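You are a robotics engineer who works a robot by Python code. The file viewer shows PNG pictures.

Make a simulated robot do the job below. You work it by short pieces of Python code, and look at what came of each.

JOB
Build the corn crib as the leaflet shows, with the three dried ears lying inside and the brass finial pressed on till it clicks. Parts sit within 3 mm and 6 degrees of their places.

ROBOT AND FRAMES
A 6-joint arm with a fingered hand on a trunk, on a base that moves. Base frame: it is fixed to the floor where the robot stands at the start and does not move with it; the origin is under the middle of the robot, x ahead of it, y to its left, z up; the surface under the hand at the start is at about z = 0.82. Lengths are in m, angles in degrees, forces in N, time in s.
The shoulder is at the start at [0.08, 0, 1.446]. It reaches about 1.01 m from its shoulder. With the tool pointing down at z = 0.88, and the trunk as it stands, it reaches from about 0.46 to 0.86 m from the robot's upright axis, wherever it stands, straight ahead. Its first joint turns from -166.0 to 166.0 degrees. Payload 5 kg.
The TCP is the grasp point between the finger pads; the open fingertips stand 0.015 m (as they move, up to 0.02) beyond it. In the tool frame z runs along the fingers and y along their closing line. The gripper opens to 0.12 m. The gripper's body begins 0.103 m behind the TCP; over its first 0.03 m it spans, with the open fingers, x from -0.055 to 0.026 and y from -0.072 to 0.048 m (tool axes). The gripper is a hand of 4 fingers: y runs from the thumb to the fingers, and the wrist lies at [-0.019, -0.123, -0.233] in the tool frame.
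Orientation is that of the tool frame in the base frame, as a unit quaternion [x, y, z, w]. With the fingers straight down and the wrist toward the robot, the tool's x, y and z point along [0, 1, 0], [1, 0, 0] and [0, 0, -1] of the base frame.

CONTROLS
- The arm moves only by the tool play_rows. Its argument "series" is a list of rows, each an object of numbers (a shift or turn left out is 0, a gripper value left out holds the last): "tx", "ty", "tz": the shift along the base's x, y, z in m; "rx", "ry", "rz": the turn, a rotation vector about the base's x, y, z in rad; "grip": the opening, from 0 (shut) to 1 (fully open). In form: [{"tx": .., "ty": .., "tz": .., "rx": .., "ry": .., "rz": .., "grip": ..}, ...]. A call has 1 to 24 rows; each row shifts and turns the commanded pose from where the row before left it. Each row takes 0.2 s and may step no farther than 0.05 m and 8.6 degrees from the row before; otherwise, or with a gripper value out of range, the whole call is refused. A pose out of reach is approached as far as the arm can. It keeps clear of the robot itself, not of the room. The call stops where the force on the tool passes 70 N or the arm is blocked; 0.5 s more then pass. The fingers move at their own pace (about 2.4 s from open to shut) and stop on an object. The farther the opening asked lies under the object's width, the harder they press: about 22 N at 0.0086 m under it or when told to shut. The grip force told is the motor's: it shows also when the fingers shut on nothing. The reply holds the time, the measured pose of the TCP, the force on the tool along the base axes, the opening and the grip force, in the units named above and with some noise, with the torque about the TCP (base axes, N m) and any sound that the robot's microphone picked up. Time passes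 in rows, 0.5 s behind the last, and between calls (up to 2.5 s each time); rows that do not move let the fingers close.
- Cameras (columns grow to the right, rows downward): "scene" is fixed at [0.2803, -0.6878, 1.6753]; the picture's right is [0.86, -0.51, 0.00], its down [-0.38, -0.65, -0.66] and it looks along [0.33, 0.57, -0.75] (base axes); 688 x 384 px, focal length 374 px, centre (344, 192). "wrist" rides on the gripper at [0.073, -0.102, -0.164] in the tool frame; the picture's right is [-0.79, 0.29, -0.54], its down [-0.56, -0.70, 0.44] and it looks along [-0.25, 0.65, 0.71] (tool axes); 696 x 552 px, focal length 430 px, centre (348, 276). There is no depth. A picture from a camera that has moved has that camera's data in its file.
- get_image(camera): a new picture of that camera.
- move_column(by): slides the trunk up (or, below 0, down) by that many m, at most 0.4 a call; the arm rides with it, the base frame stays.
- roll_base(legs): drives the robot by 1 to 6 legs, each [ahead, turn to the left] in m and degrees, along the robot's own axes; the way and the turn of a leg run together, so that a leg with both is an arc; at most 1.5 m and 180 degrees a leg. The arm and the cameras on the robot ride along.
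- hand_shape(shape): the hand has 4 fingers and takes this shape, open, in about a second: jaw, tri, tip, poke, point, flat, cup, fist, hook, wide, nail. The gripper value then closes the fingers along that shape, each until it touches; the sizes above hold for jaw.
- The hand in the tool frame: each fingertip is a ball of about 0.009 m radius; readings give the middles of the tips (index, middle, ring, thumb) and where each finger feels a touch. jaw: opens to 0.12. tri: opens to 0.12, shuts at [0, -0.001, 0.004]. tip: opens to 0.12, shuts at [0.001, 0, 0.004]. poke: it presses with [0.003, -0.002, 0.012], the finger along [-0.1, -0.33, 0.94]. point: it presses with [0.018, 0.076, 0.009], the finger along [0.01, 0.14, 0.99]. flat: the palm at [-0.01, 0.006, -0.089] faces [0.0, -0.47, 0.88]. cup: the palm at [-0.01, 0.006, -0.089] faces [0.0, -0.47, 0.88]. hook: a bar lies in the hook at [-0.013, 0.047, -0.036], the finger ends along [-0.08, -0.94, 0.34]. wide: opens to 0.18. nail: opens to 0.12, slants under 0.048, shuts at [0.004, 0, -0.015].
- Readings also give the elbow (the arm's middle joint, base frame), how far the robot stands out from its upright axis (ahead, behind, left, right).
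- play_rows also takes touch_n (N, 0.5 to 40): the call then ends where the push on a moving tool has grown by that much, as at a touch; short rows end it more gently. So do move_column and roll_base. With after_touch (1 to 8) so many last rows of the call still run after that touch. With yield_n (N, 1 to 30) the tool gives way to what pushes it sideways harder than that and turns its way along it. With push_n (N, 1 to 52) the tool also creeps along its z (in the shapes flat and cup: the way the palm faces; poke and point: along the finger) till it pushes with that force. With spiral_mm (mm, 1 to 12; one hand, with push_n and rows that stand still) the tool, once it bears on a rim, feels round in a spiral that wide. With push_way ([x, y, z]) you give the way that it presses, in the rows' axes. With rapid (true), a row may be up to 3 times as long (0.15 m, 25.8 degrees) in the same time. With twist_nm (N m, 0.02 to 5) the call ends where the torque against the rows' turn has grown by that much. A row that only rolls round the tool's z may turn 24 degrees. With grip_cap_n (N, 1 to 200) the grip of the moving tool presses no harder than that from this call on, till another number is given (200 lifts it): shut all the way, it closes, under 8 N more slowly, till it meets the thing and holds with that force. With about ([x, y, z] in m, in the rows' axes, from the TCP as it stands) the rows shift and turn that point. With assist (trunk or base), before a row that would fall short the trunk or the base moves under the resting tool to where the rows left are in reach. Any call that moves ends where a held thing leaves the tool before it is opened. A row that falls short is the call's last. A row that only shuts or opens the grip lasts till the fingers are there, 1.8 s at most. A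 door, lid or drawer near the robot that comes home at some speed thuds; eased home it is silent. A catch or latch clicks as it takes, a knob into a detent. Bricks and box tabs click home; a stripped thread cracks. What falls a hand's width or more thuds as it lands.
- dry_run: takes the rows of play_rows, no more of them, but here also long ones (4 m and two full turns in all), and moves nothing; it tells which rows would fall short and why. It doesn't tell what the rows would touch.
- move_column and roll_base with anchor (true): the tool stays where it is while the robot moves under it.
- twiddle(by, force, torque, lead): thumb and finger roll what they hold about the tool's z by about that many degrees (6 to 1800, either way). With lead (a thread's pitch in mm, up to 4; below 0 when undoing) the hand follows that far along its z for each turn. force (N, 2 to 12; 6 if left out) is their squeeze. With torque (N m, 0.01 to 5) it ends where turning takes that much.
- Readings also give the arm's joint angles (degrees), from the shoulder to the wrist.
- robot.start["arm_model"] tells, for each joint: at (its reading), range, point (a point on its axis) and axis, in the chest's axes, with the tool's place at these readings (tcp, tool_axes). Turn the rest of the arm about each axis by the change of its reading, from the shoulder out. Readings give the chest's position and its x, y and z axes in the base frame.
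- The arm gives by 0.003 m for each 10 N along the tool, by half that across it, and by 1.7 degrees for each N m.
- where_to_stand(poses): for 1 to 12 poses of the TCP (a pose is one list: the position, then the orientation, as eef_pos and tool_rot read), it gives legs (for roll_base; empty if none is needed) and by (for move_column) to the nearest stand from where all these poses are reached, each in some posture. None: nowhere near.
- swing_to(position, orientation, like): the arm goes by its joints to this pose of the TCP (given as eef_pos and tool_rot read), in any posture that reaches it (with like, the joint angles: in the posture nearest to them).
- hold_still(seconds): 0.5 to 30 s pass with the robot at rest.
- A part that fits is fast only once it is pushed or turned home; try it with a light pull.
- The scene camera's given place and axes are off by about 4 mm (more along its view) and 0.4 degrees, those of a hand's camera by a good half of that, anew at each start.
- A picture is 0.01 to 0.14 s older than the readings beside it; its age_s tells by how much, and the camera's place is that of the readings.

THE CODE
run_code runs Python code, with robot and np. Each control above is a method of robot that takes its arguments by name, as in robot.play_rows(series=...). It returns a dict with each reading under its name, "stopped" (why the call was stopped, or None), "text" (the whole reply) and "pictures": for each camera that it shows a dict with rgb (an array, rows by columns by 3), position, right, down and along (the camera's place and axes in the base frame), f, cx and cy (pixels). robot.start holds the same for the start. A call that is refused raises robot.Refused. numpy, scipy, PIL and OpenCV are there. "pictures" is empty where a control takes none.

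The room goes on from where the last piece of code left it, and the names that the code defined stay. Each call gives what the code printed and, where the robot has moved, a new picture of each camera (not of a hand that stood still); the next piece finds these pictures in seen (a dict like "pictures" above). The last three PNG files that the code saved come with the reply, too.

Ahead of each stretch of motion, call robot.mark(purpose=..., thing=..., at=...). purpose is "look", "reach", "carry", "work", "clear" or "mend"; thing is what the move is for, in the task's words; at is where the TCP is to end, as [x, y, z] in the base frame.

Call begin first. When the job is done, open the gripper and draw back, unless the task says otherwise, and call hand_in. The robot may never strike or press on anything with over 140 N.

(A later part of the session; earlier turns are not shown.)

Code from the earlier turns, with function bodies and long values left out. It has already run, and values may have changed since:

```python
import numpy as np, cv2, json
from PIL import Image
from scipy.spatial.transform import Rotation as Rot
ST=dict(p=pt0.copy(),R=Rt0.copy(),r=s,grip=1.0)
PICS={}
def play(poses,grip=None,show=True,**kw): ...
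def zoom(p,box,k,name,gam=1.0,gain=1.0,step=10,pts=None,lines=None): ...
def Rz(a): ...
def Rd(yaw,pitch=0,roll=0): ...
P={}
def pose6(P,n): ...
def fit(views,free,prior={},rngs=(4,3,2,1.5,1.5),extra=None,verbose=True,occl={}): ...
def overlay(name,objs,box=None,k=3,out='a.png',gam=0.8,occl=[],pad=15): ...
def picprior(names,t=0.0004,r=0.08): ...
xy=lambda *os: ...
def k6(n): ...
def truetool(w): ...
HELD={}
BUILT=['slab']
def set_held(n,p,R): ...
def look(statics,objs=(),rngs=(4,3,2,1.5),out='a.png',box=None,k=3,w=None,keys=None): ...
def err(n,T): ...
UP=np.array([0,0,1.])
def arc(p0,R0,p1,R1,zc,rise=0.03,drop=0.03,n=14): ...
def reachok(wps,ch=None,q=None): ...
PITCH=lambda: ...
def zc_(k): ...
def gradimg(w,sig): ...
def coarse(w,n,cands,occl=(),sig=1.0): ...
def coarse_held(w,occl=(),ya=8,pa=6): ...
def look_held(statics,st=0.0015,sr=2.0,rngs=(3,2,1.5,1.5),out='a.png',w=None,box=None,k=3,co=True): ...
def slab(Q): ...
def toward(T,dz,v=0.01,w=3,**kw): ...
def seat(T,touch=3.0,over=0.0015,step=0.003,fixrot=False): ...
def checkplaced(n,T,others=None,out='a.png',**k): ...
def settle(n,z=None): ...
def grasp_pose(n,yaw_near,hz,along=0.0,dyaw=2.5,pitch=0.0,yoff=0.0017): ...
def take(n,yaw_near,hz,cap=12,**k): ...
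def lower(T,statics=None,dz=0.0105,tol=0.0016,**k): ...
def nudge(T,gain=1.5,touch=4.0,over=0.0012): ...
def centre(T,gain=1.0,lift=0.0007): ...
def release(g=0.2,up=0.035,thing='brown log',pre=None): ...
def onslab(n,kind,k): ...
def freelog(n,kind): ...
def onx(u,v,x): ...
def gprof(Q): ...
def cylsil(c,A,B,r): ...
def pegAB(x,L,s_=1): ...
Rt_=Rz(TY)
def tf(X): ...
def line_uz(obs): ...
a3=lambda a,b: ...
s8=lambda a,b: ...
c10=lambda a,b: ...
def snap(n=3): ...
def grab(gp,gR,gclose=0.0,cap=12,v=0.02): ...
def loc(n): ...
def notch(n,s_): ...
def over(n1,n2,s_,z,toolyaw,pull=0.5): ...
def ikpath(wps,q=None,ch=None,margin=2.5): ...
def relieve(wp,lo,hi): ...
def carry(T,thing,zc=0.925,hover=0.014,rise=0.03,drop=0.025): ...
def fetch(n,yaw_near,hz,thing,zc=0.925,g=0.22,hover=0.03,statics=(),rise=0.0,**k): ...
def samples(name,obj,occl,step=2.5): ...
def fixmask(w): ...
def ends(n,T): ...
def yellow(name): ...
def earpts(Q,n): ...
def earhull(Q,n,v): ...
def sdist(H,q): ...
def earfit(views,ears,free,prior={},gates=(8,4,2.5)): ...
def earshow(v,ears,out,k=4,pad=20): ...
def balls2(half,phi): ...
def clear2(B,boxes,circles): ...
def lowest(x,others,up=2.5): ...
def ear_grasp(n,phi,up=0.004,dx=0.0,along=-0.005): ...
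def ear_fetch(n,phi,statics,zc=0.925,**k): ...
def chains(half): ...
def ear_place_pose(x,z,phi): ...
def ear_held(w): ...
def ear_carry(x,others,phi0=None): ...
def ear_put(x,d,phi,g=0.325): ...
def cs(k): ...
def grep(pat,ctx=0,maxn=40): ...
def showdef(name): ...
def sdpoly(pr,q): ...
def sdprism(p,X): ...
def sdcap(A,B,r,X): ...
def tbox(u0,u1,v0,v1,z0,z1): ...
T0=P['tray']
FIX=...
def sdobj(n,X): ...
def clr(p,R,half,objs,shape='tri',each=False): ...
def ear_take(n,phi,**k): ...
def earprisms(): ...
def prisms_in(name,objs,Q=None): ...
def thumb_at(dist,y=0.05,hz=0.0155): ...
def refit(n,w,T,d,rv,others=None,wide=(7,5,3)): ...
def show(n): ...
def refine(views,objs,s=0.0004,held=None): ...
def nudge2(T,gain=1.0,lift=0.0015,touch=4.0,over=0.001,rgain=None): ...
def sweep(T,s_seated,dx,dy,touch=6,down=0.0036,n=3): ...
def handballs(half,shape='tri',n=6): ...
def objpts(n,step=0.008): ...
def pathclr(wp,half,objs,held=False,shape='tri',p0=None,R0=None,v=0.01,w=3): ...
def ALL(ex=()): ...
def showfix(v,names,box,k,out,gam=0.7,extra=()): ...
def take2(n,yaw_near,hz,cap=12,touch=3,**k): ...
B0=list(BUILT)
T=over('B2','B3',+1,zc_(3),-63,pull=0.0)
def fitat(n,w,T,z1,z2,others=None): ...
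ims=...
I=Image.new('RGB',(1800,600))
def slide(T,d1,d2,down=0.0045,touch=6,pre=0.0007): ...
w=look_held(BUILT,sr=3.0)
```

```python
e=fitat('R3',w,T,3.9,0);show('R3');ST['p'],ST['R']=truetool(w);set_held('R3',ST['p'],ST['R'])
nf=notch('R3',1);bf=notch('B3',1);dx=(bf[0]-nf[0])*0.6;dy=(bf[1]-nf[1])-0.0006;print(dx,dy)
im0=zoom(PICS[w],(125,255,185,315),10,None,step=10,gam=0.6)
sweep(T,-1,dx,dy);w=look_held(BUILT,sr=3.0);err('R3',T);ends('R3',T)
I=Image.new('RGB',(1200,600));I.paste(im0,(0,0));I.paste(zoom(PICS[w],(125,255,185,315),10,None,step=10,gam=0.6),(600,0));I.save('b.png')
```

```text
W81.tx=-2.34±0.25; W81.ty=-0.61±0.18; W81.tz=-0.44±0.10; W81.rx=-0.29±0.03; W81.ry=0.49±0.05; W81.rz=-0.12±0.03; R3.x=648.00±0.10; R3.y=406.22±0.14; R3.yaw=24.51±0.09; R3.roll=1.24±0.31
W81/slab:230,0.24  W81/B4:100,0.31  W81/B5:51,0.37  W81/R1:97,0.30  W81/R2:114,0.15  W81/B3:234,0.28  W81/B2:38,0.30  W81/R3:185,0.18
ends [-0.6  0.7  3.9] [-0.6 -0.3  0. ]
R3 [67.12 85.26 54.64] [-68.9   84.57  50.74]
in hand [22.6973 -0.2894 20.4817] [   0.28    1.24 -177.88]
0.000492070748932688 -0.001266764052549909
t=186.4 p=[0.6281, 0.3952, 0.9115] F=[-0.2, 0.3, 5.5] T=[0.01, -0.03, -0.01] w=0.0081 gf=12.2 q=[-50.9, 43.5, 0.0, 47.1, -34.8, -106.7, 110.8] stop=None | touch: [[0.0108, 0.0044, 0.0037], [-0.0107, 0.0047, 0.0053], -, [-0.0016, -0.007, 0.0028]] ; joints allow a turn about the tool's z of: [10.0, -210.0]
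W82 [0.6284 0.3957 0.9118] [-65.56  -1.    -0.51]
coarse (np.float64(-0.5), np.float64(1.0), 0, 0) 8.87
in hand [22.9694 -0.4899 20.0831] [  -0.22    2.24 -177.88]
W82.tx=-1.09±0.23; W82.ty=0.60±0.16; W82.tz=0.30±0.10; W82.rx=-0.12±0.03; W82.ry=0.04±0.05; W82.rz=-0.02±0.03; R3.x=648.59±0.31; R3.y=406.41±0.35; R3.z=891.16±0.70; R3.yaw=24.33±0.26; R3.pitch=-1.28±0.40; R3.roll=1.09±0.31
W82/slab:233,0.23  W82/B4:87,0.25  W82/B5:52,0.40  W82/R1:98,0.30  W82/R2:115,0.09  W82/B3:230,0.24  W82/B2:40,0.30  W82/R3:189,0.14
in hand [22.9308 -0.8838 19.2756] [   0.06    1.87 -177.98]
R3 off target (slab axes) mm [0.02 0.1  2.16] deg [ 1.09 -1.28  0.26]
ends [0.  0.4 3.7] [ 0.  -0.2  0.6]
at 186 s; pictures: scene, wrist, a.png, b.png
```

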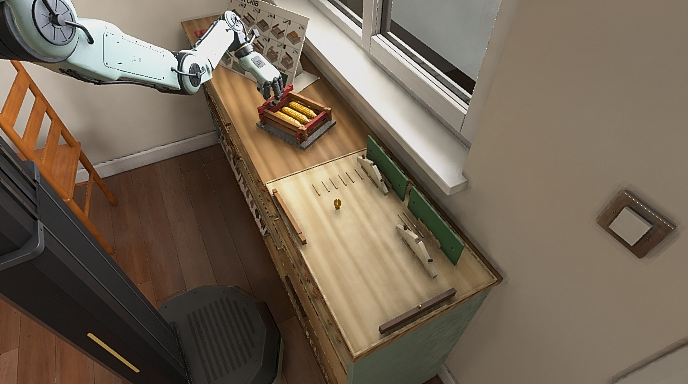

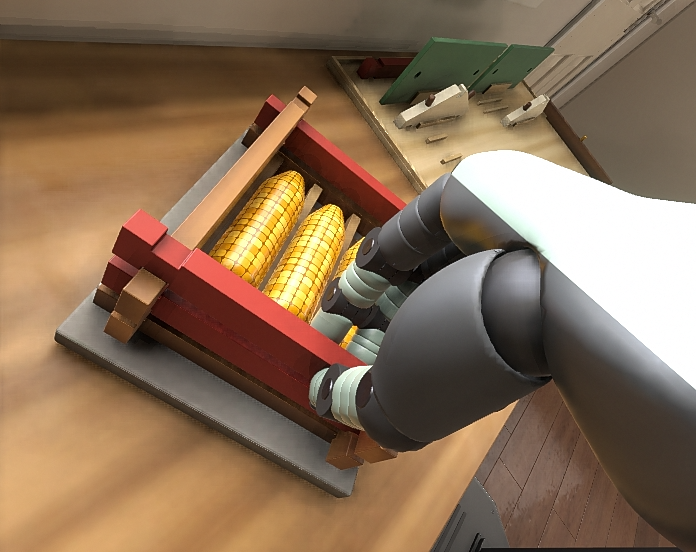

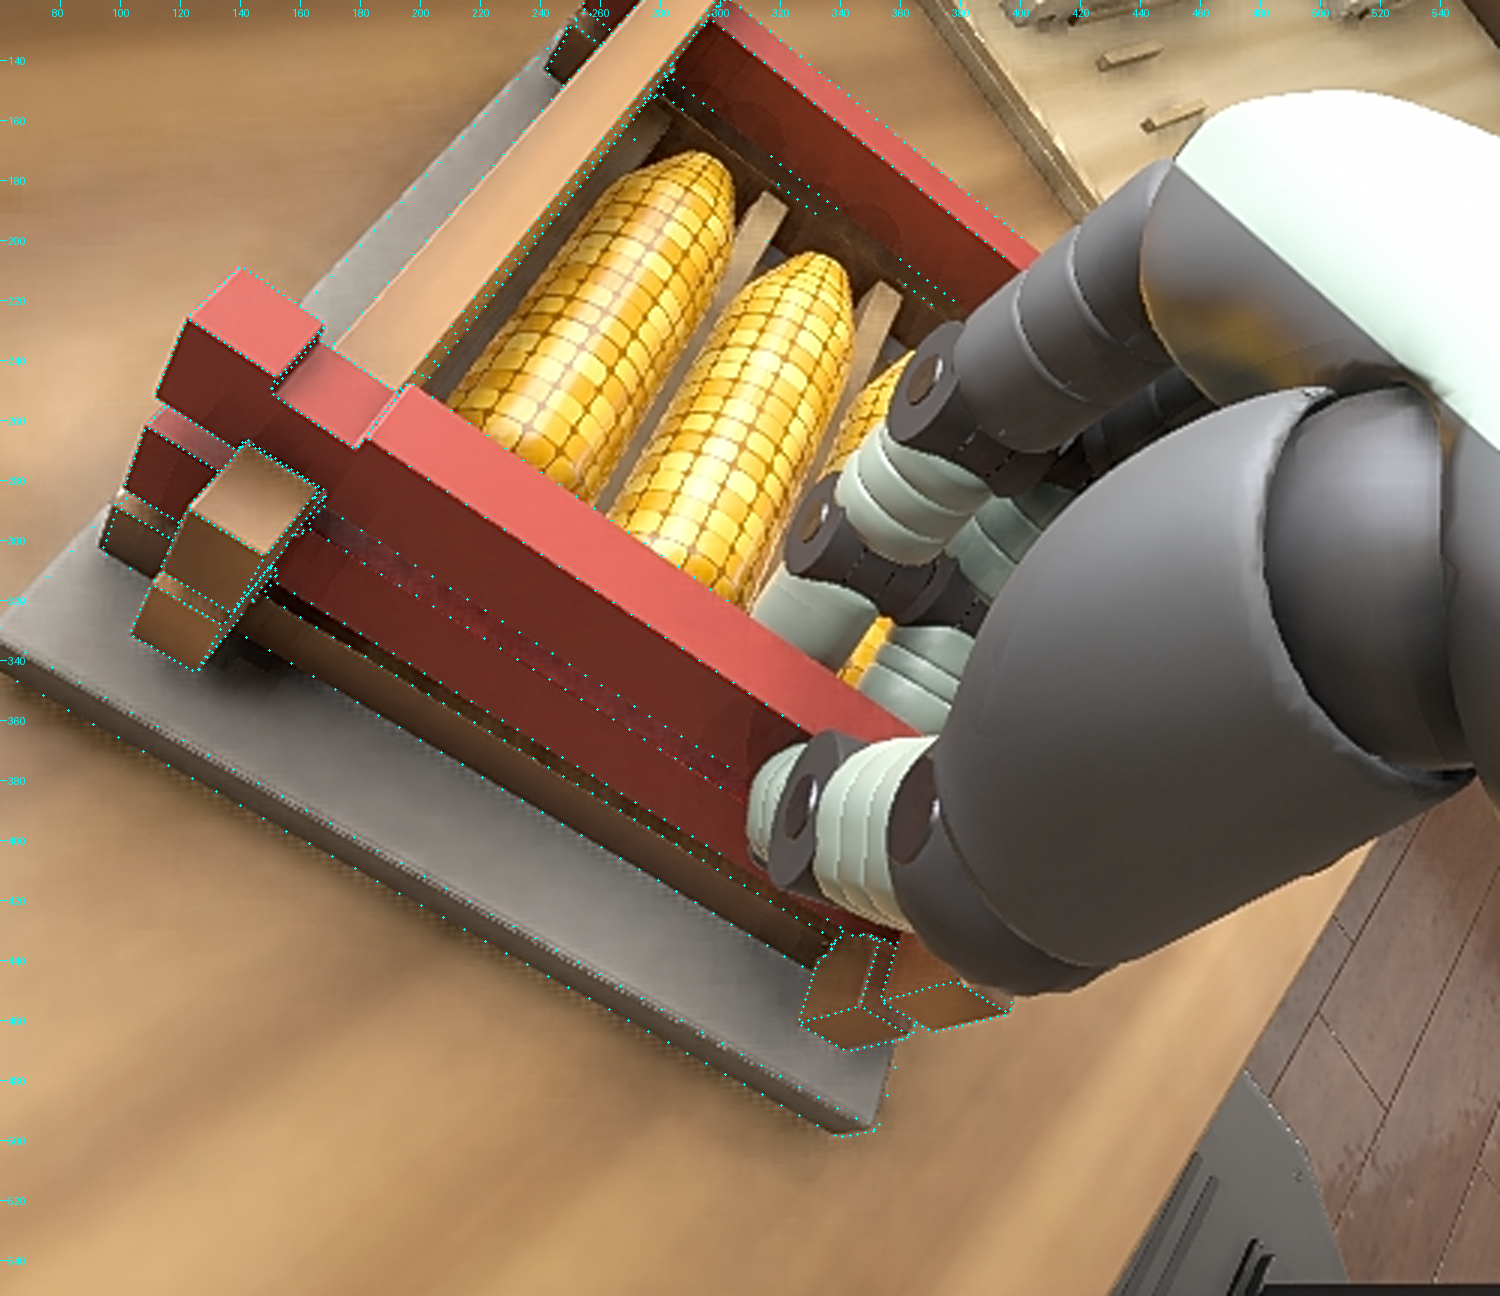

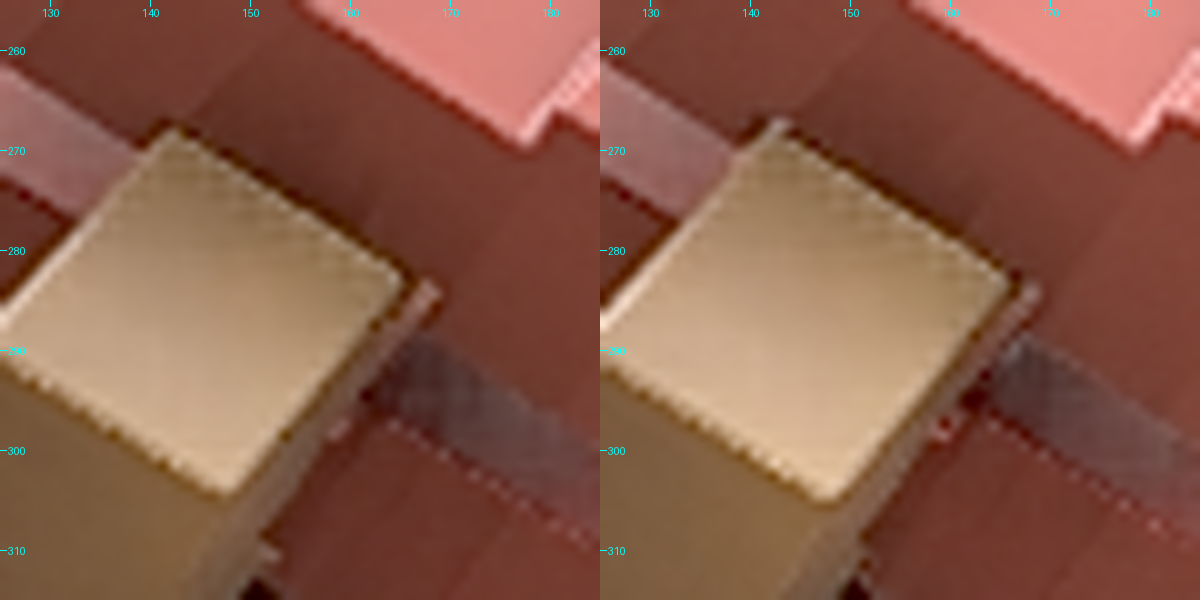

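```python
def sweep2(T,s_seated,dx,dy,lift=0.0018,touch=7,down=0.0038,n=3):
    Ro,to=pose6(P,HELD['n']);c=P['cR'] if HELD['n'][0] in 'RG' and HELD['n']!='RG' else P['cB'];Rs=pose6(P,'slab')[0]
    piv=to+s_seated*c*Ro[:,0];arm=-2*s_seated*c*Ro[:,0];d=Rs@np.array([dx,dy,0]);u=arm/np.linalg.norm(arm);dl=u*(d@u);dt=d-dl
    ps=[]
    for f,g,z in[(0,0,lift),(1,0,lift),(1,0,lift)]+[(1,1.1*(i+1)/n,lift*(1-1.2*(i+1)/n)) for i in range(n)]:
        M=Rot.from_rotvec(np.cross(arm,dt*f-UP*down*g)/(arm@arm)).as_matrix();ps.append((piv+M@(ST['p']-piv)+dl*f+UP*z,M@ST['R']))
    return play(ps,touch_n=touch)
e=fitat('R3',w,T,3.9,0);show('R3');ST['p'],ST['R']=truetool(w);set_held('R3',ST['p'],ST['R'])
im0=zoom(PICS[w],(125,255,185,315),10,None,step=10,gam=0.6)
sweep2(T,-1,0.0,-0.0005,touch=12);w=look_held(BUILT,sr=3.0);err('R3',T);ends('R3',T)
I=Image.new('RGB',(1200,600));I.paste(im0,(0,0));I.paste(zoom(PICS[w],(125,255,185,315),10,None,step=10,gam=0.6),(600,0));I.save('b.png')
```

```text
W82.tx=-1.18±0.23; W82.ty=0.63±0.16; W82.tz=0.34±0.10; W82.rx=-0.11±0.03; W82.ry=0.05±0.05; W82.rz=-0.02±0.03; R3.x=648.71±0.09; R3.y=406.32±0.13; R3.yaw=24.56±0.09; R3.roll=1.01±0.30
W82/slab:234,0.23  W82/B4:87,0.25  W82/B5:52,0.41  W82/R1:98,0.29  W82/R2:115,0.09  W82/B3:230,0.24  W82/B2:40,0.29  W82/R3:189,0.17
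ends [0.1 0.5 3.9] [ 0.1 -0.6  0. ]
R3 [67.81 85.12 54.64] [-68.2   84.3   50.74]
in hand [22.9928 -0.7718 19.4287] [  -0.16    2.24 -178.05]
t=188.1 p=[0.6291, 0.3951, 0.9098] F=[-0.5, -0.3, 8.3] T=[0.01, -0.02, 0.01] w=0.0071 gf=12.1 q=[-50.6, 45.7, 0.0, 42.7, -33.9, -106.4, 111.0] stop=None | touch: [[0.0115, 0.0044, 0.0037], [-0.0111, 0.0045, 0.0042], -, [-0.0009, -0.0066, 0.0033]] ; joints allow a turn about the tool's z of: [10.0, -200.0]
W83 [0.6291 0.3955 0.9105] [-65.87  -1.04  -2.52]
coarse (np.float64(0.5), np.float64(1.0), 0, 0) 8.72
in hand [23.2557 -0.5689 19.0251] [   0.34    3.24 -178.05]
W83.tx=-0.76±0.23; W83.ty=0.76±0.16; W83.tz=-0.27±0.09; W83.rx=-0.08±0.03; W83.ry=0.02±0.05; W83.rz=-0.05±0.03; R3.x=648.96±0.31; R3.y=406.25±0.37; R3.z=890.84±0.67; R3.yaw=24.48±0.27; R3.pitch=-1.47±0.40; R3.roll=1.00±0.32
W83/slab:244,0.28  W83/B4:76,0.47  W83/B5:51,0.32  W83/R1:98,0.32  W83/R2:117,0.09  W83/B3:243,0.32  W83/B2:40,0.27  W83/R3:202,0.13
in hand [23.3701 -0.8882 18.0465] [  -0.34    4.07 -178.04]
R3 off target (slab axes) mm [ 0.3  -0.2   1.85] deg [ 1.   -1.47  0.4 ]
ends [0.3 0.3 3.6] [ 0.3 -0.7  0.1]
at 188 s; pictures: scene, wrist, a.png, b.png
```

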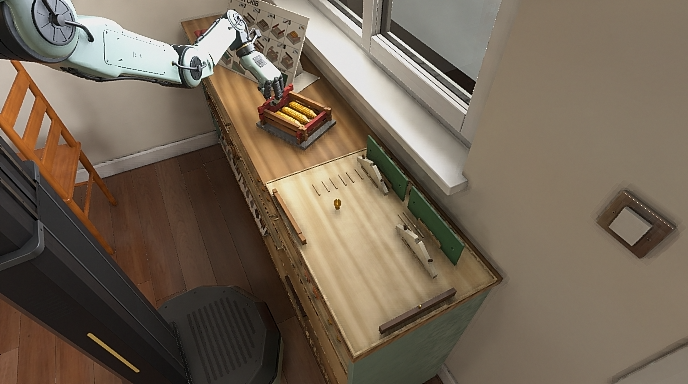

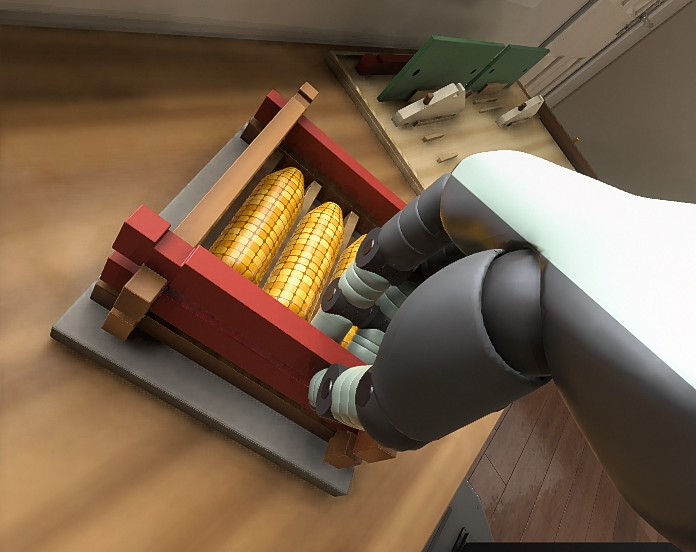

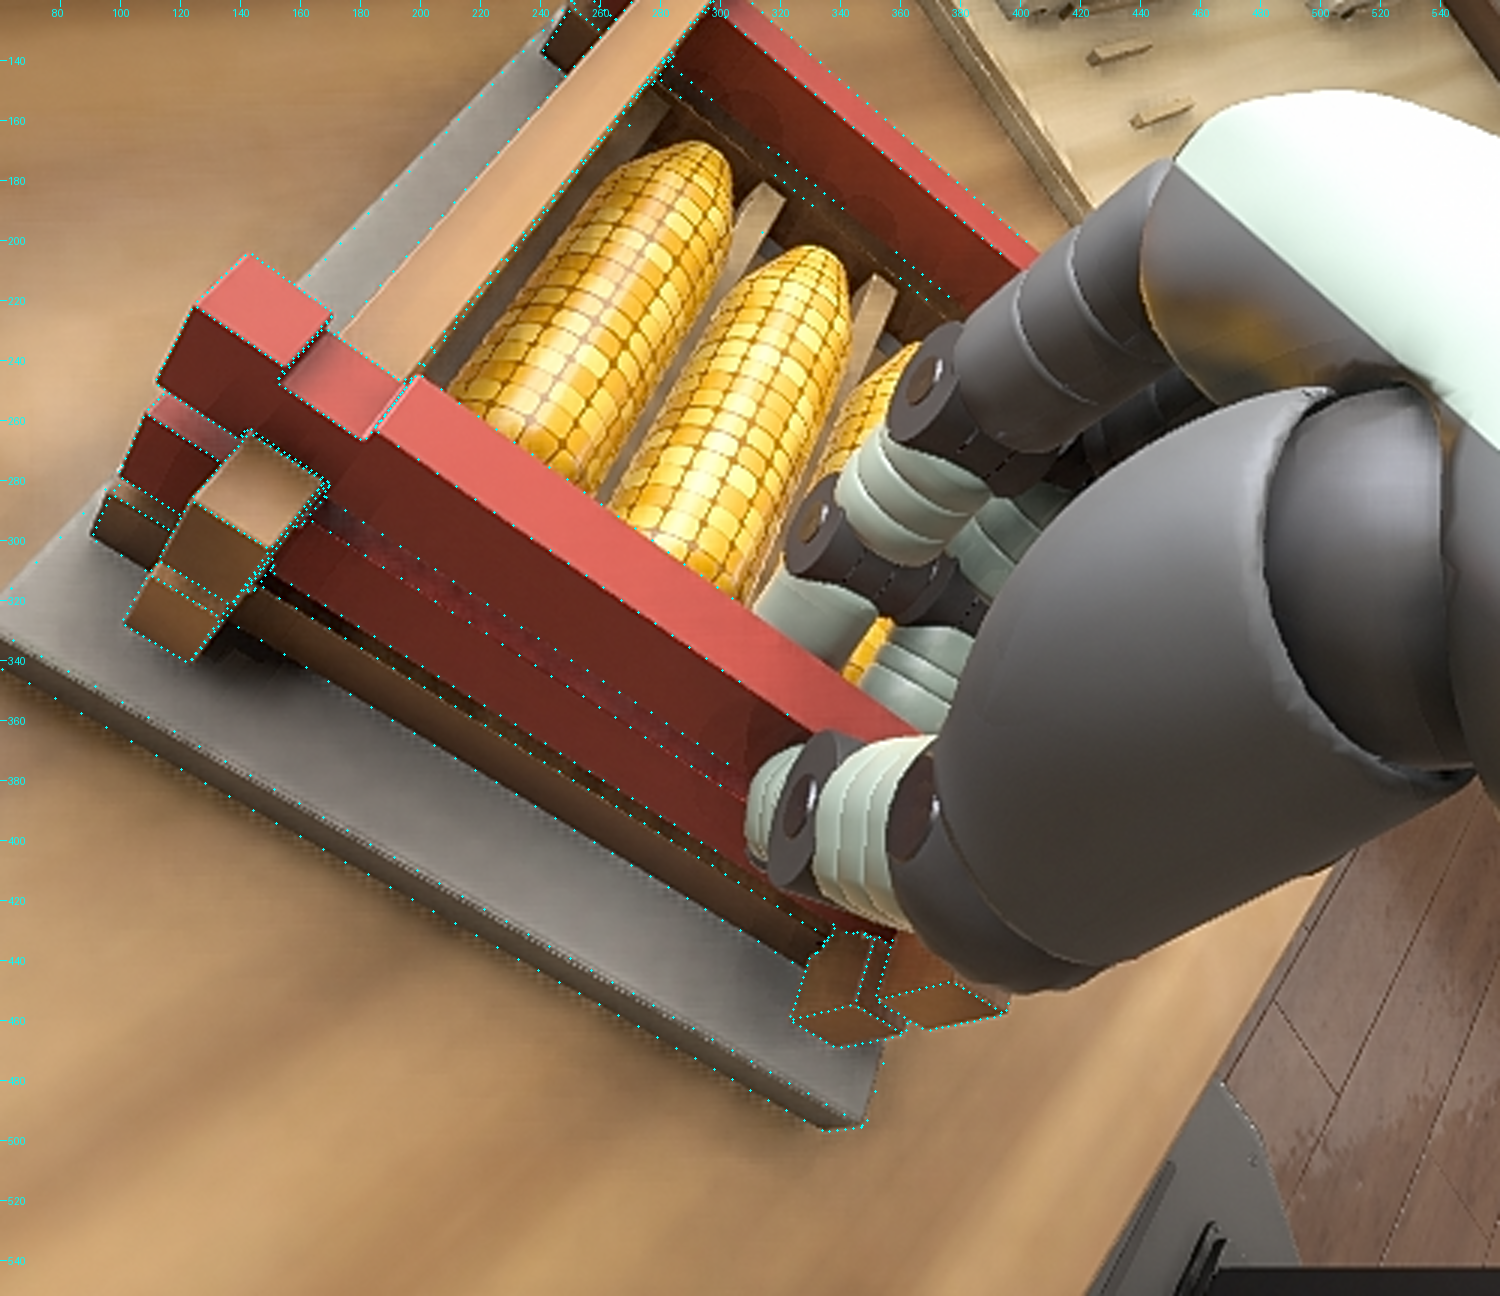

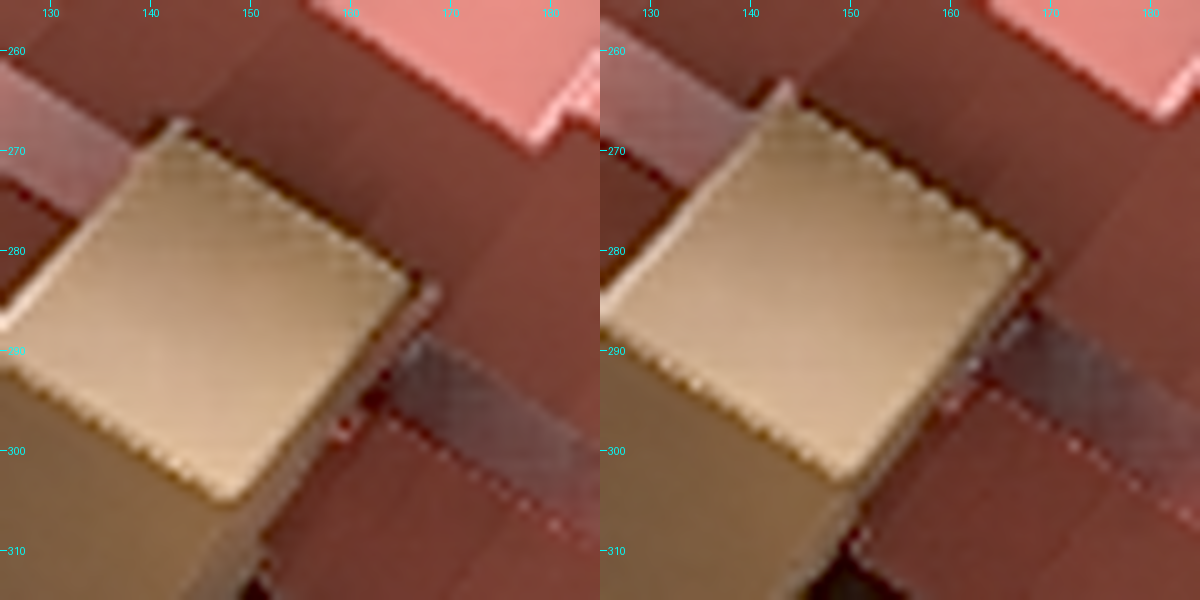

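```python
ST['p']=ST['p']+UP*0.0012
im0=zoom(PICS[w],(125,255,185,315),10,None,step=10,gam=0.6)
sweep(T,-1,-0.0003,-0.0024,touch=10,down=0.0025,n=2);w=look_held(BUILT,sr=3.0);err('R3',T);ends('R3',T)
I=Image.new('RGB',(1200,600));I.paste(im0,(0,0));I.paste(zoom(PICS[w],(125,255,185,315),10,None,step=10,gam=0.6),(600,0));I.save('b.png')
```

```text
t=189.3 p=[0.63, 0.3947, 0.9077] F=[-0.4, 0.2, 6.9] T=[-0.02, 0.0, 0.0] w=0.007 gf=12.0 q=[-50.2, 47.1, 0.0, 39.7, -32.9, -106.2, 111.9] stop=None | touch: [[0.0108, 0.0051, 0.0039], [-0.0113, 0.0051, 0.0039], -, [-0.0012, -0.008, 0.0021]] ; joints allow a turn about the tool's z of: [10.0, -200.0]
W84 [0.6302 0.3956 0.9083] [-66.94  -0.78  -3.54]
coarse (np.float64(0.5), np.float64(-1.0), 0, -0.001) 8.68
in hand [23.137  -1.6863 18.4523] [   0.16    3.07 -178.03]
W84.tx=-0.30±0.25; W84.ty=0.15±0.17; W84.tz=0.27±0.09; W84.rx=-0.16±0.03; W84.ry=0.21±0.05; W84.rz=-0.15±0.03; R3.x=648.97±0.27; R3.y=405.13±0.33; R3.z=888.88±0.68; R3.yaw=23.61±0.25; R3.pitch=0.50±0.39; R3.roll=0.97±0.29
W84/slab:253,0.27  W84/B4:35,0.46  W84/B5:53,0.33  W84/R1:100,0.32  W84/R2:131,0.16  W84/B3:161,0.27  W84/B2:37,0.46  W84/R3:181,0.08
in hand [23.1139 -1.4478 17.8257] [  -0.64    3.33 -178.33]
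R3 off target (slab axes) mm [-0.16 -1.22 -0.12] deg [ 0.98  0.5  -0.48]
ends [-0.2 -1.8 -0.7] [-0.2 -0.7  0.5]
at 189 s; pictures: scene, wrist, a.png, b.png
```

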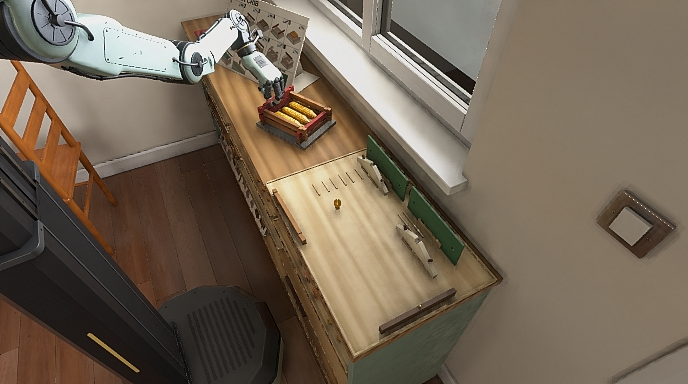

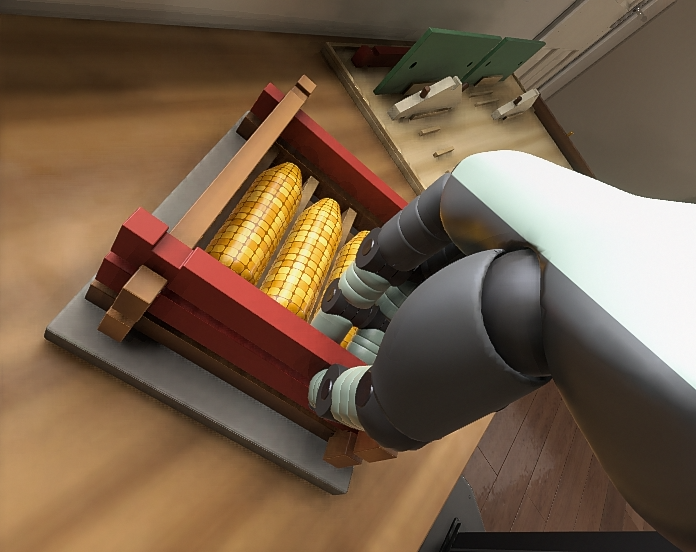

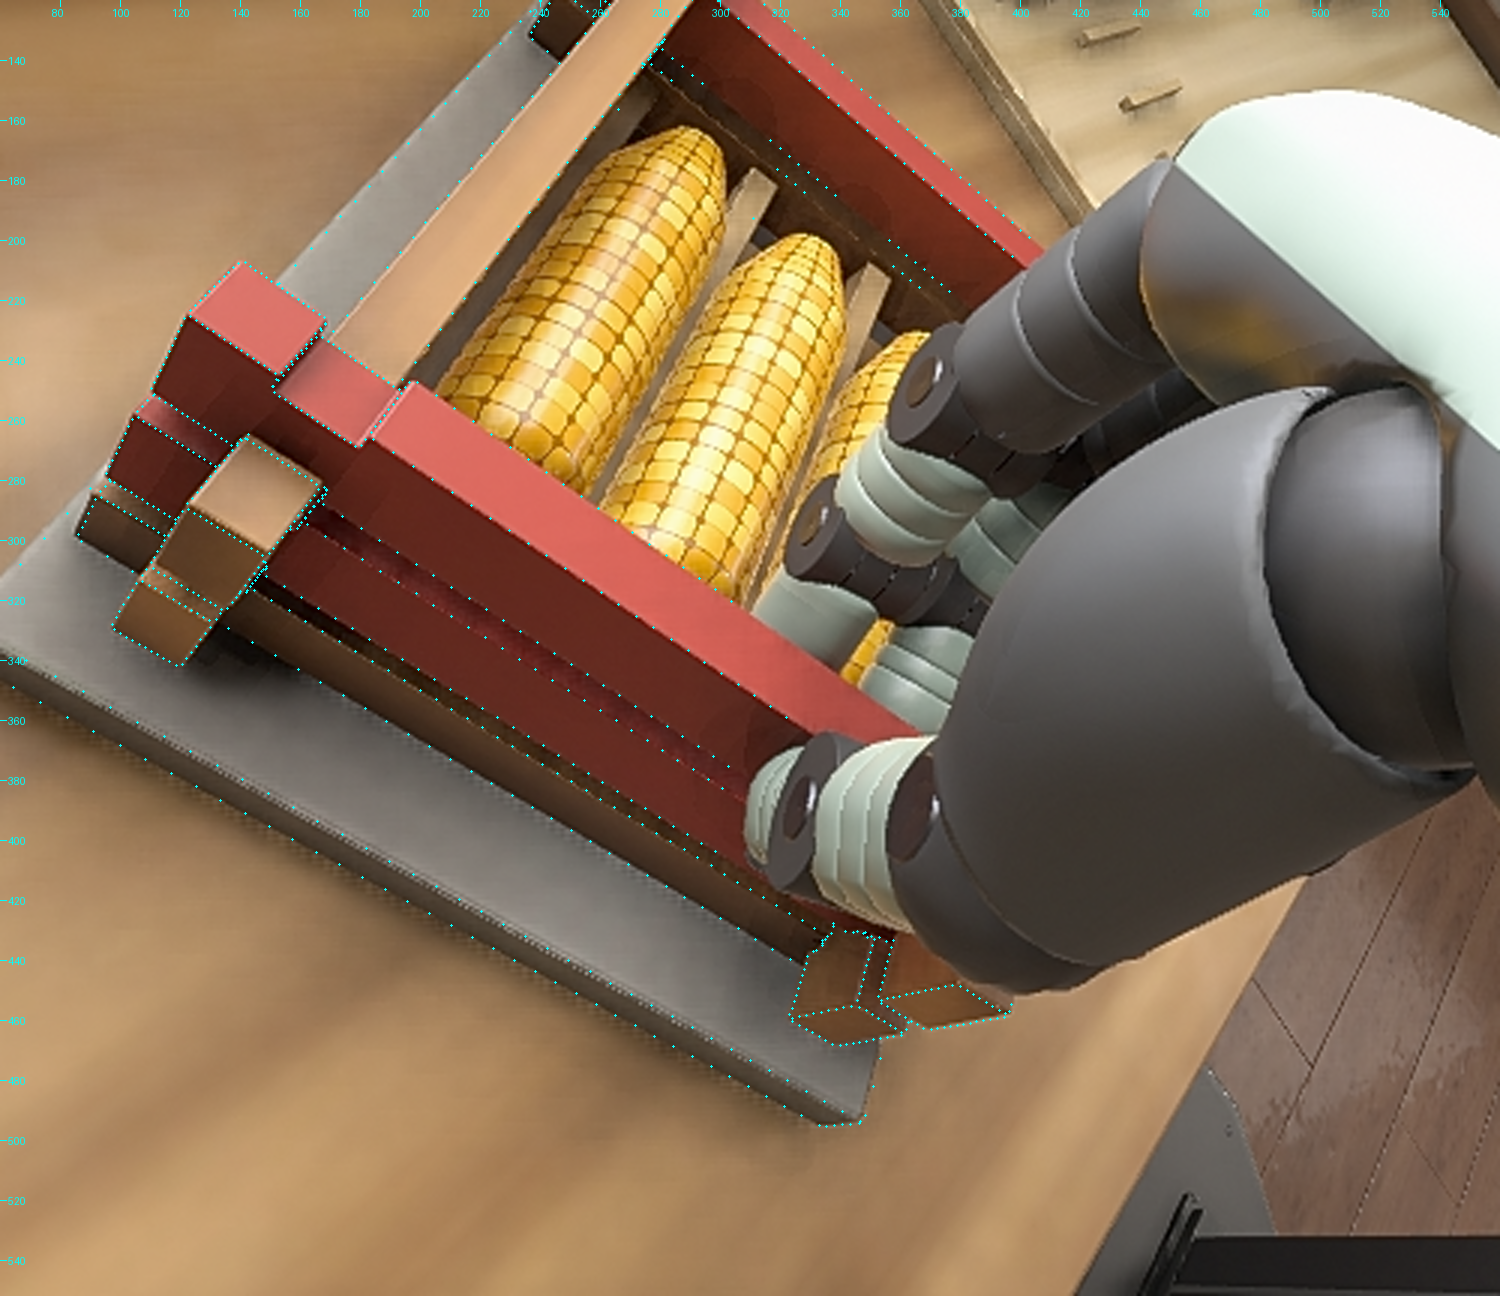

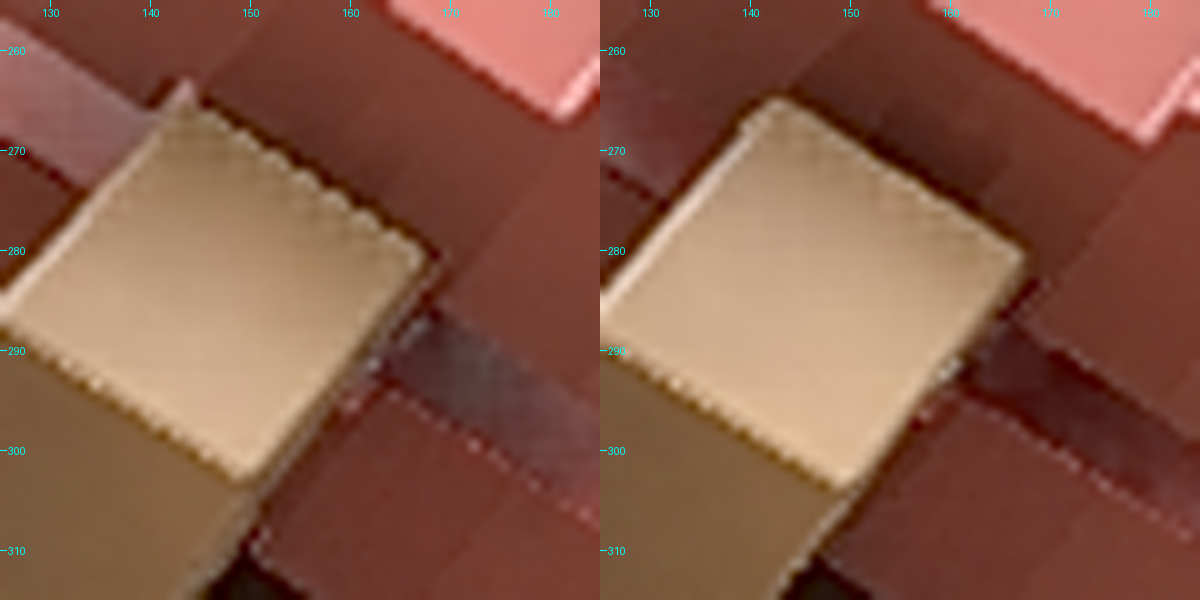

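```python
pre=centre(T,gain=0.6,lift=0.0012)
release(g=0.17,up=0.03,thing='red log',pre=pre)
w=snap();refit('R3',w,T,(0,-0.6,0),(0,0,0));ST['p'],ST['R']=truetool(w)
settle('R3',P['slab.z']+zc_(3))
refine({w:list(BUILT)},['R3','B2','B3'])
overlay(w,BUILT,box=(40,100,520,552),k=3)
```

```text
t=191.8 p=[0.6301, 0.3955, 0.9377] F=[-0.1, 0.9, 0.3] T=[0.01, -0.01, 0.0] w=0.0202 gf=0.1 q=[-50.3, 46.3, 0.0, 46.1, -34.2, -110.8, 108.2] stop=None | joints allow a turn about the tool's z of: [10.0, -210.0]
W85 [0.6296 0.3962 0.9375] [-66.36  -1.05  -3.79]
W85.tx=-2.11±0.31; W85.ty=-0.09±0.20; W85.tz=0.89±0.10; W85.rx=-0.16±0.04; W85.ry=0.29±0.06; W85.rz=-0.13±0.04; R3.x=649.07±0.34; R3.y=405.36±0.41; R3.z=888.65±0.95; R3.yaw=23.60±0.29; R3.pitch=0.65±0.51; R3.roll=0.64±0.31
W85/slab:246,0.21  W85/B4:30,0.45  W85/B5:41,0.35  W85/R1:110,0.24  W85/R2:141,0.15  W85/B3:169,0.27  W85/B2:43,0.38  W85/R3:188,0.11
R3 off target (slab axes) mm [ 0.03 -1.06 -0.35] deg [ 0.64  0.64 -0.5 ]
ends [ 0.  -1.6 -1.1] [ 0.  -0.5  0.4]
R3 [67.65 83.3  50.74] [-68.42  84.25  50.74]
B2 [-68.55  84.7   37.22] [-68.31 -85.34  37.22]
B3 [67.72 83.95 37.22] [ 67.18 -86.09  37.22]
at 192 s; pictures: scene, wrist, a.png
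```

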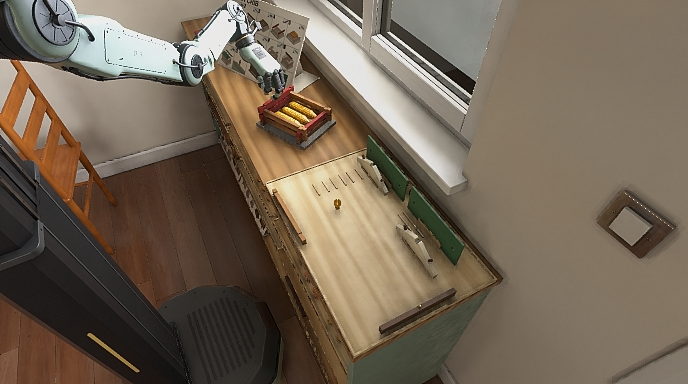

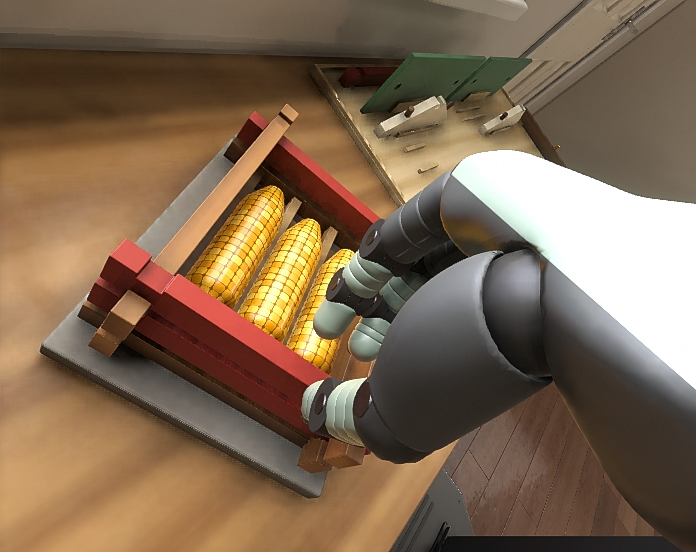

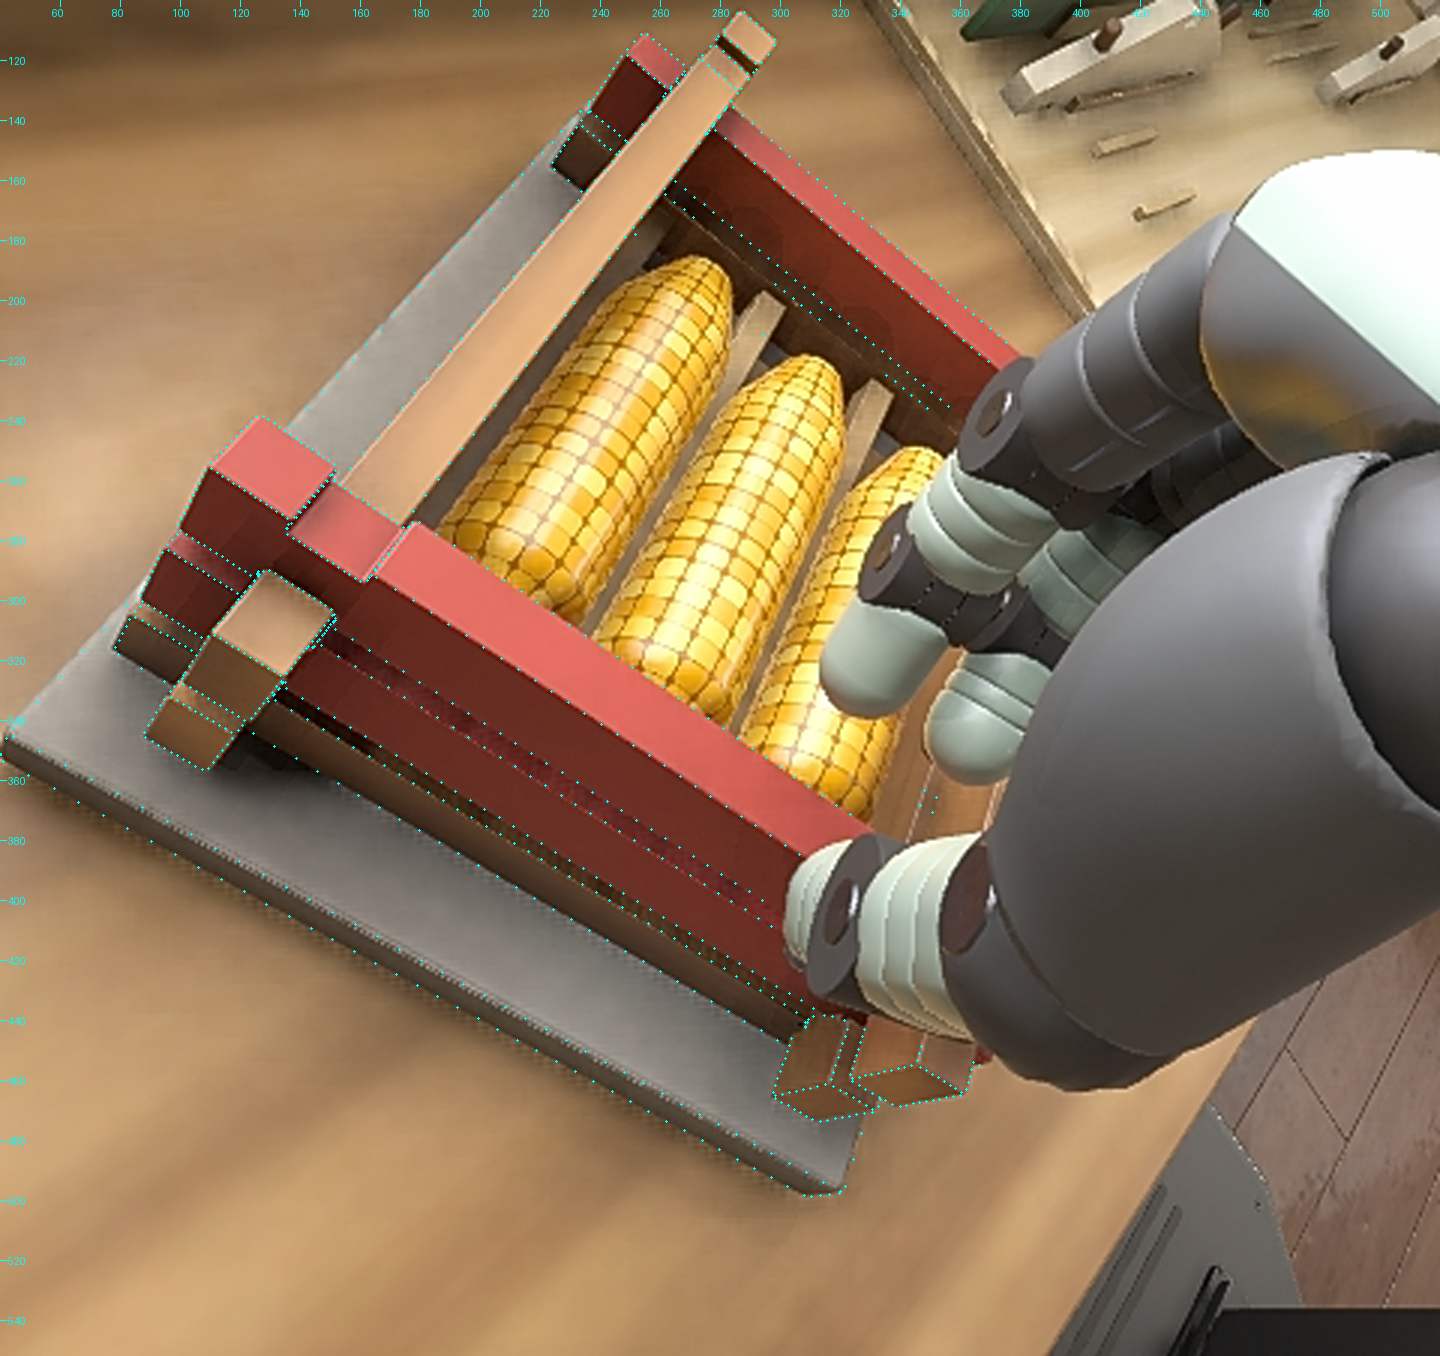

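```python
def UV(u,v,z): return np.array([u,v,z])@Rt_.T
TY=-2.97
FIX['hold1']=[tbox(0.8005,0.8152,-0.058,0.037,0.8,T0+0.020)]
FIX['grail']=[tbox(0.765,0.785,-0.033,0.057,0.8,T0+0.006)]
FIX['erail']=[tbox(u,u+0.004,0.012,0.063,0.8,T0+0.005) for u in(0.594,0.625,0.652,0.684,0.711,0.743)]
print(tf(pose6(P,'P1')[1]),P['P1.roll'],tf(pose6(P,'G1')[1]))
# panel pinch
res=[]
for phi in(8,10,12,15,18,22):
  for z0 in(0.855,0.862,0.87,0.878):
    for v in(-0.055,-0.07,-0.085):
        R=Rd(TY,-phi);c=UV(0.8083,v,z0-0.0045);p=c-R@np.array([0,-0.001,0.0045])
        a=clr(p,R,17,['sill','G1','hold1','R4','P2'],'jaw',True);b=clr(p+UP*0.022,R,11,['sill'],'jaw')
        B=handballs(11,'jaw');k=B[:,2]<-0.035;pal=1000*(sdobj('P1',B[k,:3]@R.T+p)-B[k,3]).min()
        res.append((round(min(min(a.values()),b,pal),1),phi,z0,v,a,b,round(pal,1)))
for phi in(8,10,12,15,18,22): print(max([r for r in res if r[1]==phi],key=lambda r:r[0]))
```

```text
[ 0.8083 -0.0107  0.8283] 0.03128273192850486 [0.7751 0.0117 0.8283]
(0.1, 8, 0.855, -0.07, {'sill': 3.0, 'G1': 1.1, 'hold1': 1.7, 'R4': 3.2, 'P2': 32.0}, 0.1, np.float64(6.6))
(2.0, 10, 0.855, -0.085, {'sill': 6.7, 'G1': 5.4, 'hold1': 12.5, 'R4': 4.4, 'P2': 18.3}, 2.0, np.float64(8.9))
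(4.1, 12, 0.855, -0.085, {'sill': 10.3, 'G1': 5.5, 'hold1': 12.6, 'R4': 5.4, 'P2': 18.2}, 4.1, np.float64(10.7))
(5.2, 15, 0.855, -0.085, {'sill': 15.7, 'G1': 5.2, 'hold1': 12.7, 'R4': 6.9, 'P2': 18.2}, 7.6, np.float64(7.4))
(7.2, 18, 0.862, -0.085, {'sill': 16.0, 'G1': 7.8, 'hold1': 15.5, 'R4': 13.5, 'P2': 18.1}, 7.2, np.float64(8.1))
(6.2, 22, 0.87, -0.07, {'sill': 15.5, 'G1': 7.4, 'hold1': 6.2, 'R4': 19.5, 'P2': 31.7}, 6.2, np.float64(9.2))
at 192 s; pictures: none, as the robot has not moved
```

```python
sv=dict(P);out=[]
for psi in(0,5,10,14):
  for dv in(0,0.02):
    # log touching the holder's left back corner, left end swung toward the robot by psi
    a=np.radians(psi);ax=np.array([-np.sin(a),np.cos(a),0]);nr=np.array([np.cos(a),np.sin(a),0])
    c=np.array([0.8152,0.037,T0])+nr*0.0069+ax*(0.014+dv-0.037)
    X=c@Rt_.T;P['R4.x'],P['R4.y'],P['R4.yaw']=X[0],X[1],TY-90+psi
    best={}
    for al in(0.02,0.028,0.034,0.04):
      for phi in(8,12,16,20):
        for ro in(-12,-6,0,6,12):
            R=Rd(TY+psi,-phi,ro);g=(c+ax*al+UP*0.0145)@Rt_.T;p=g-R@np.array([0,-0.0015,0.0045])
            o=clr(p,R,18,['sill','G1','hold1','floor','grail'],'tri',True);m=min(o.values())
            if phi not in best or m>best[phi][0]: best[phi]=(m,al,ro,o)
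    print(psi,dv,tf(X).round(4))
    for k,v in best.items(): print('   ',k,v)
P.update(sv)
```

```text
0 0 [0.8221 0.014  0.8283]
    8 (-9.6, 0.028, 12, {'sill': -9.6, 'G1': -8.1, 'hold1': -5.5, 'floor': 0.6, 'grail': 11.0})
    12 (-5.0, 0.04, -6, {'sill': -3.5, 'G1': -5.0, 'hold1': 8.1, 'floor': -0.9, 'grail': 9.8})
    16 (-7.8, 0.04, -6, {'sill': 3.5, 'G1': -7.8, 'hold1': 8.1, 'floor': -2.0, 'grail': 8.4})
    20 (-9.6, 0.034, -12, {'sill': 10.3, 'G1': -9.6, 'hold1': 2.2, 'floor': -3.1, 'grail': 6.8})
0 0.02 [0.8221 0.034  0.8283]
    8 (-9.6, 0.02, 12, {'sill': -9.6, 'G1': -4.6, 'hold1': 6.4, 'floor': 0.6, 'grail': 11.0})
    12 (-3.4, 0.04, -12, {'sill': -3.4, 'G1': 0.3, 'hold1': 25.7, 'floor': -0.9, 'grail': 17.5})
    16 (-2.0, 0.04, -12, {'sill': 3.5, 'G1': -1.4, 'hold1': 25.5, 'floor': -2.0, 'grail': 16.9})
    20 (-3.6, 0.04, -12, {'sill': 10.3, 'G1': -3.6, 'hold1': 25.2, 'floor': -3.1, 'grail': 16.3})
5 0 [0.8241 0.0147 0.8283]
    8 (-9.0, 0.04, 6, {'sill': -9.0, 'G1': -5.6, 'hold1': 6.1, 'floor': 0.4, 'grail': 9.9})
    12 (-6.5, 0.04, -12, {'sill': -2.7, 'G1': -6.5, 'hold1': 7.2, 'floor': -0.9, 'grail': 8.5})
    16 (-9.3, 0.04, -12, {'sill': 5.1, 'G1': -9.3, 'hold1': 7.3, 'floor': -2.0, 'grail': 7.2})
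    20 (-11.1, 0.034, -6, {'sill': 10.5, 'G1': -11.1, 'hold1': 1.2, 'floor': -3.0, 'grail': 6.2})
5 0.02 [0.8223 0.0346 0.8283]
    8 (-7.7, 0.04, 6, {'sill': -7.7, 'G1': -5.6, 'hold1': 25.7, 'floor': 0.4, 'grail': 14.3})
    12 (-3.9, 0.04, -12, {'sill': -1.0, 'G1': -3.9, 'hold1': 25.7, 'floor': -0.9, 'grail': 14.6})
    16 (-5.0, 0.04, -12, {'sill': 6.8, 'G1': -5.0, 'hold1': 25.5, 'floor': -2.0, 'grail': 14.0})
    20 (-7.1, 0.04, -12, {'sill': 14.1, 'G1': -7.1, 'hold1': 25.2, 'floor': -3.1, 'grail': 13.3})
10 0 [0.826  0.0155 0.8283]
    8 (-8.5, 0.04, 12, {'sill': -8.5, 'G1': -7.0, 'hold1': 4.0, 'floor': 0.6, 'grail': 8.9})
    12 (-8.4, 0.04, -12, {'sill': -2.6, 'G1': -8.4, 'hold1': 6.2, 'floor': -0.9, 'grail': 7.4})
    16 (-10.6, 0.04, 6, {'sill': -1.6, 'G1': -10.6, 'hold1': 4.8, 'floor': -1.8, 'grail': 6.6})
    20 (-12.5, 0.034, -12, {'sill': 11.7, 'G1': -12.5, 'hold1': 0.3, 'floor': -3.1, 'grail': 5.3})
10 0.02 [0.8225 0.0352 0.8283]
    8 (-6.2, 0.04, 12, {'sill': -6.2, 'G1': -5.3, 'hold1': 23.2, 'floor': 0.6, 'grail': 11.3})
    12 (-7.0, 0.028, 0, {'sill': -5.7, 'G1': -7.0, 'hold1': 13.6, 'floor': -0.8, 'grail': 7.0})
    16 (-8.1, 0.04, -12, {'sill': 8.5, 'G1': -8.1, 'hold1': 25.5, 'floor': -2.0, 'grail': 11.1})
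    20 (-9.0, 0.04, -12, {'sill': 15.9, 'G1': -9.0, 'hold1': 25.2, 'floor': -3.1, 'grail': 10.5})
14 0 [0.8275 0.0164 0.8283]
    8 (-8.4, 0.04, 12, {'sill': -8.4, 'G1': -8.1, 'hold1': 3.0, 'floor': 0.6, 'grail': 8.0})
    12 (-9.6, 0.04, -12, {'sill': -2.4, 'G1': -9.6, 'hold1': 5.2, 'floor': -0.9, 'grail': 6.6})
    16 (-11.3, 0.034, -6, {'sill': 0.4, 'G1': -11.3, 'hold1': -0.9, 'floor': -2.0, 'grail': 6.7})
    20 (-13.3, 0.034, -12, {'sill': 11.3, 'G1': -13.3, 'hold1': -0.5, 'floor': -3.1, 'grail': 4.9})
14 0.02 [0.8226 0.0358 0.8283]
    8 (-7.1, 0.034, 12, {'sill': -6.5, 'G1': -7.1, 'hold1': 16.7, 'floor': 0.6, 'grail': 6.8})
    12 (-8.4, 0.028, 0, {'sill': -6.4, 'G1': -8.4, 'hold1': 12.6, 'floor': -0.8, 'grail': 5.6})
    16 (-9.5, 0.04, -12, {'sill': 10.0, 'G1': -9.5, 'hold1': 24.9, 'floor': -2.0, 'grail': 8.8})
    20 (-10.2, 0.04, -12, {'sill': 17.3, 'G1': -10.2, 'hold1': 24.9, 'floor': -3.1, 'grail': 8.3})
at 192 s; pictures: none, as the robot has not moved
```

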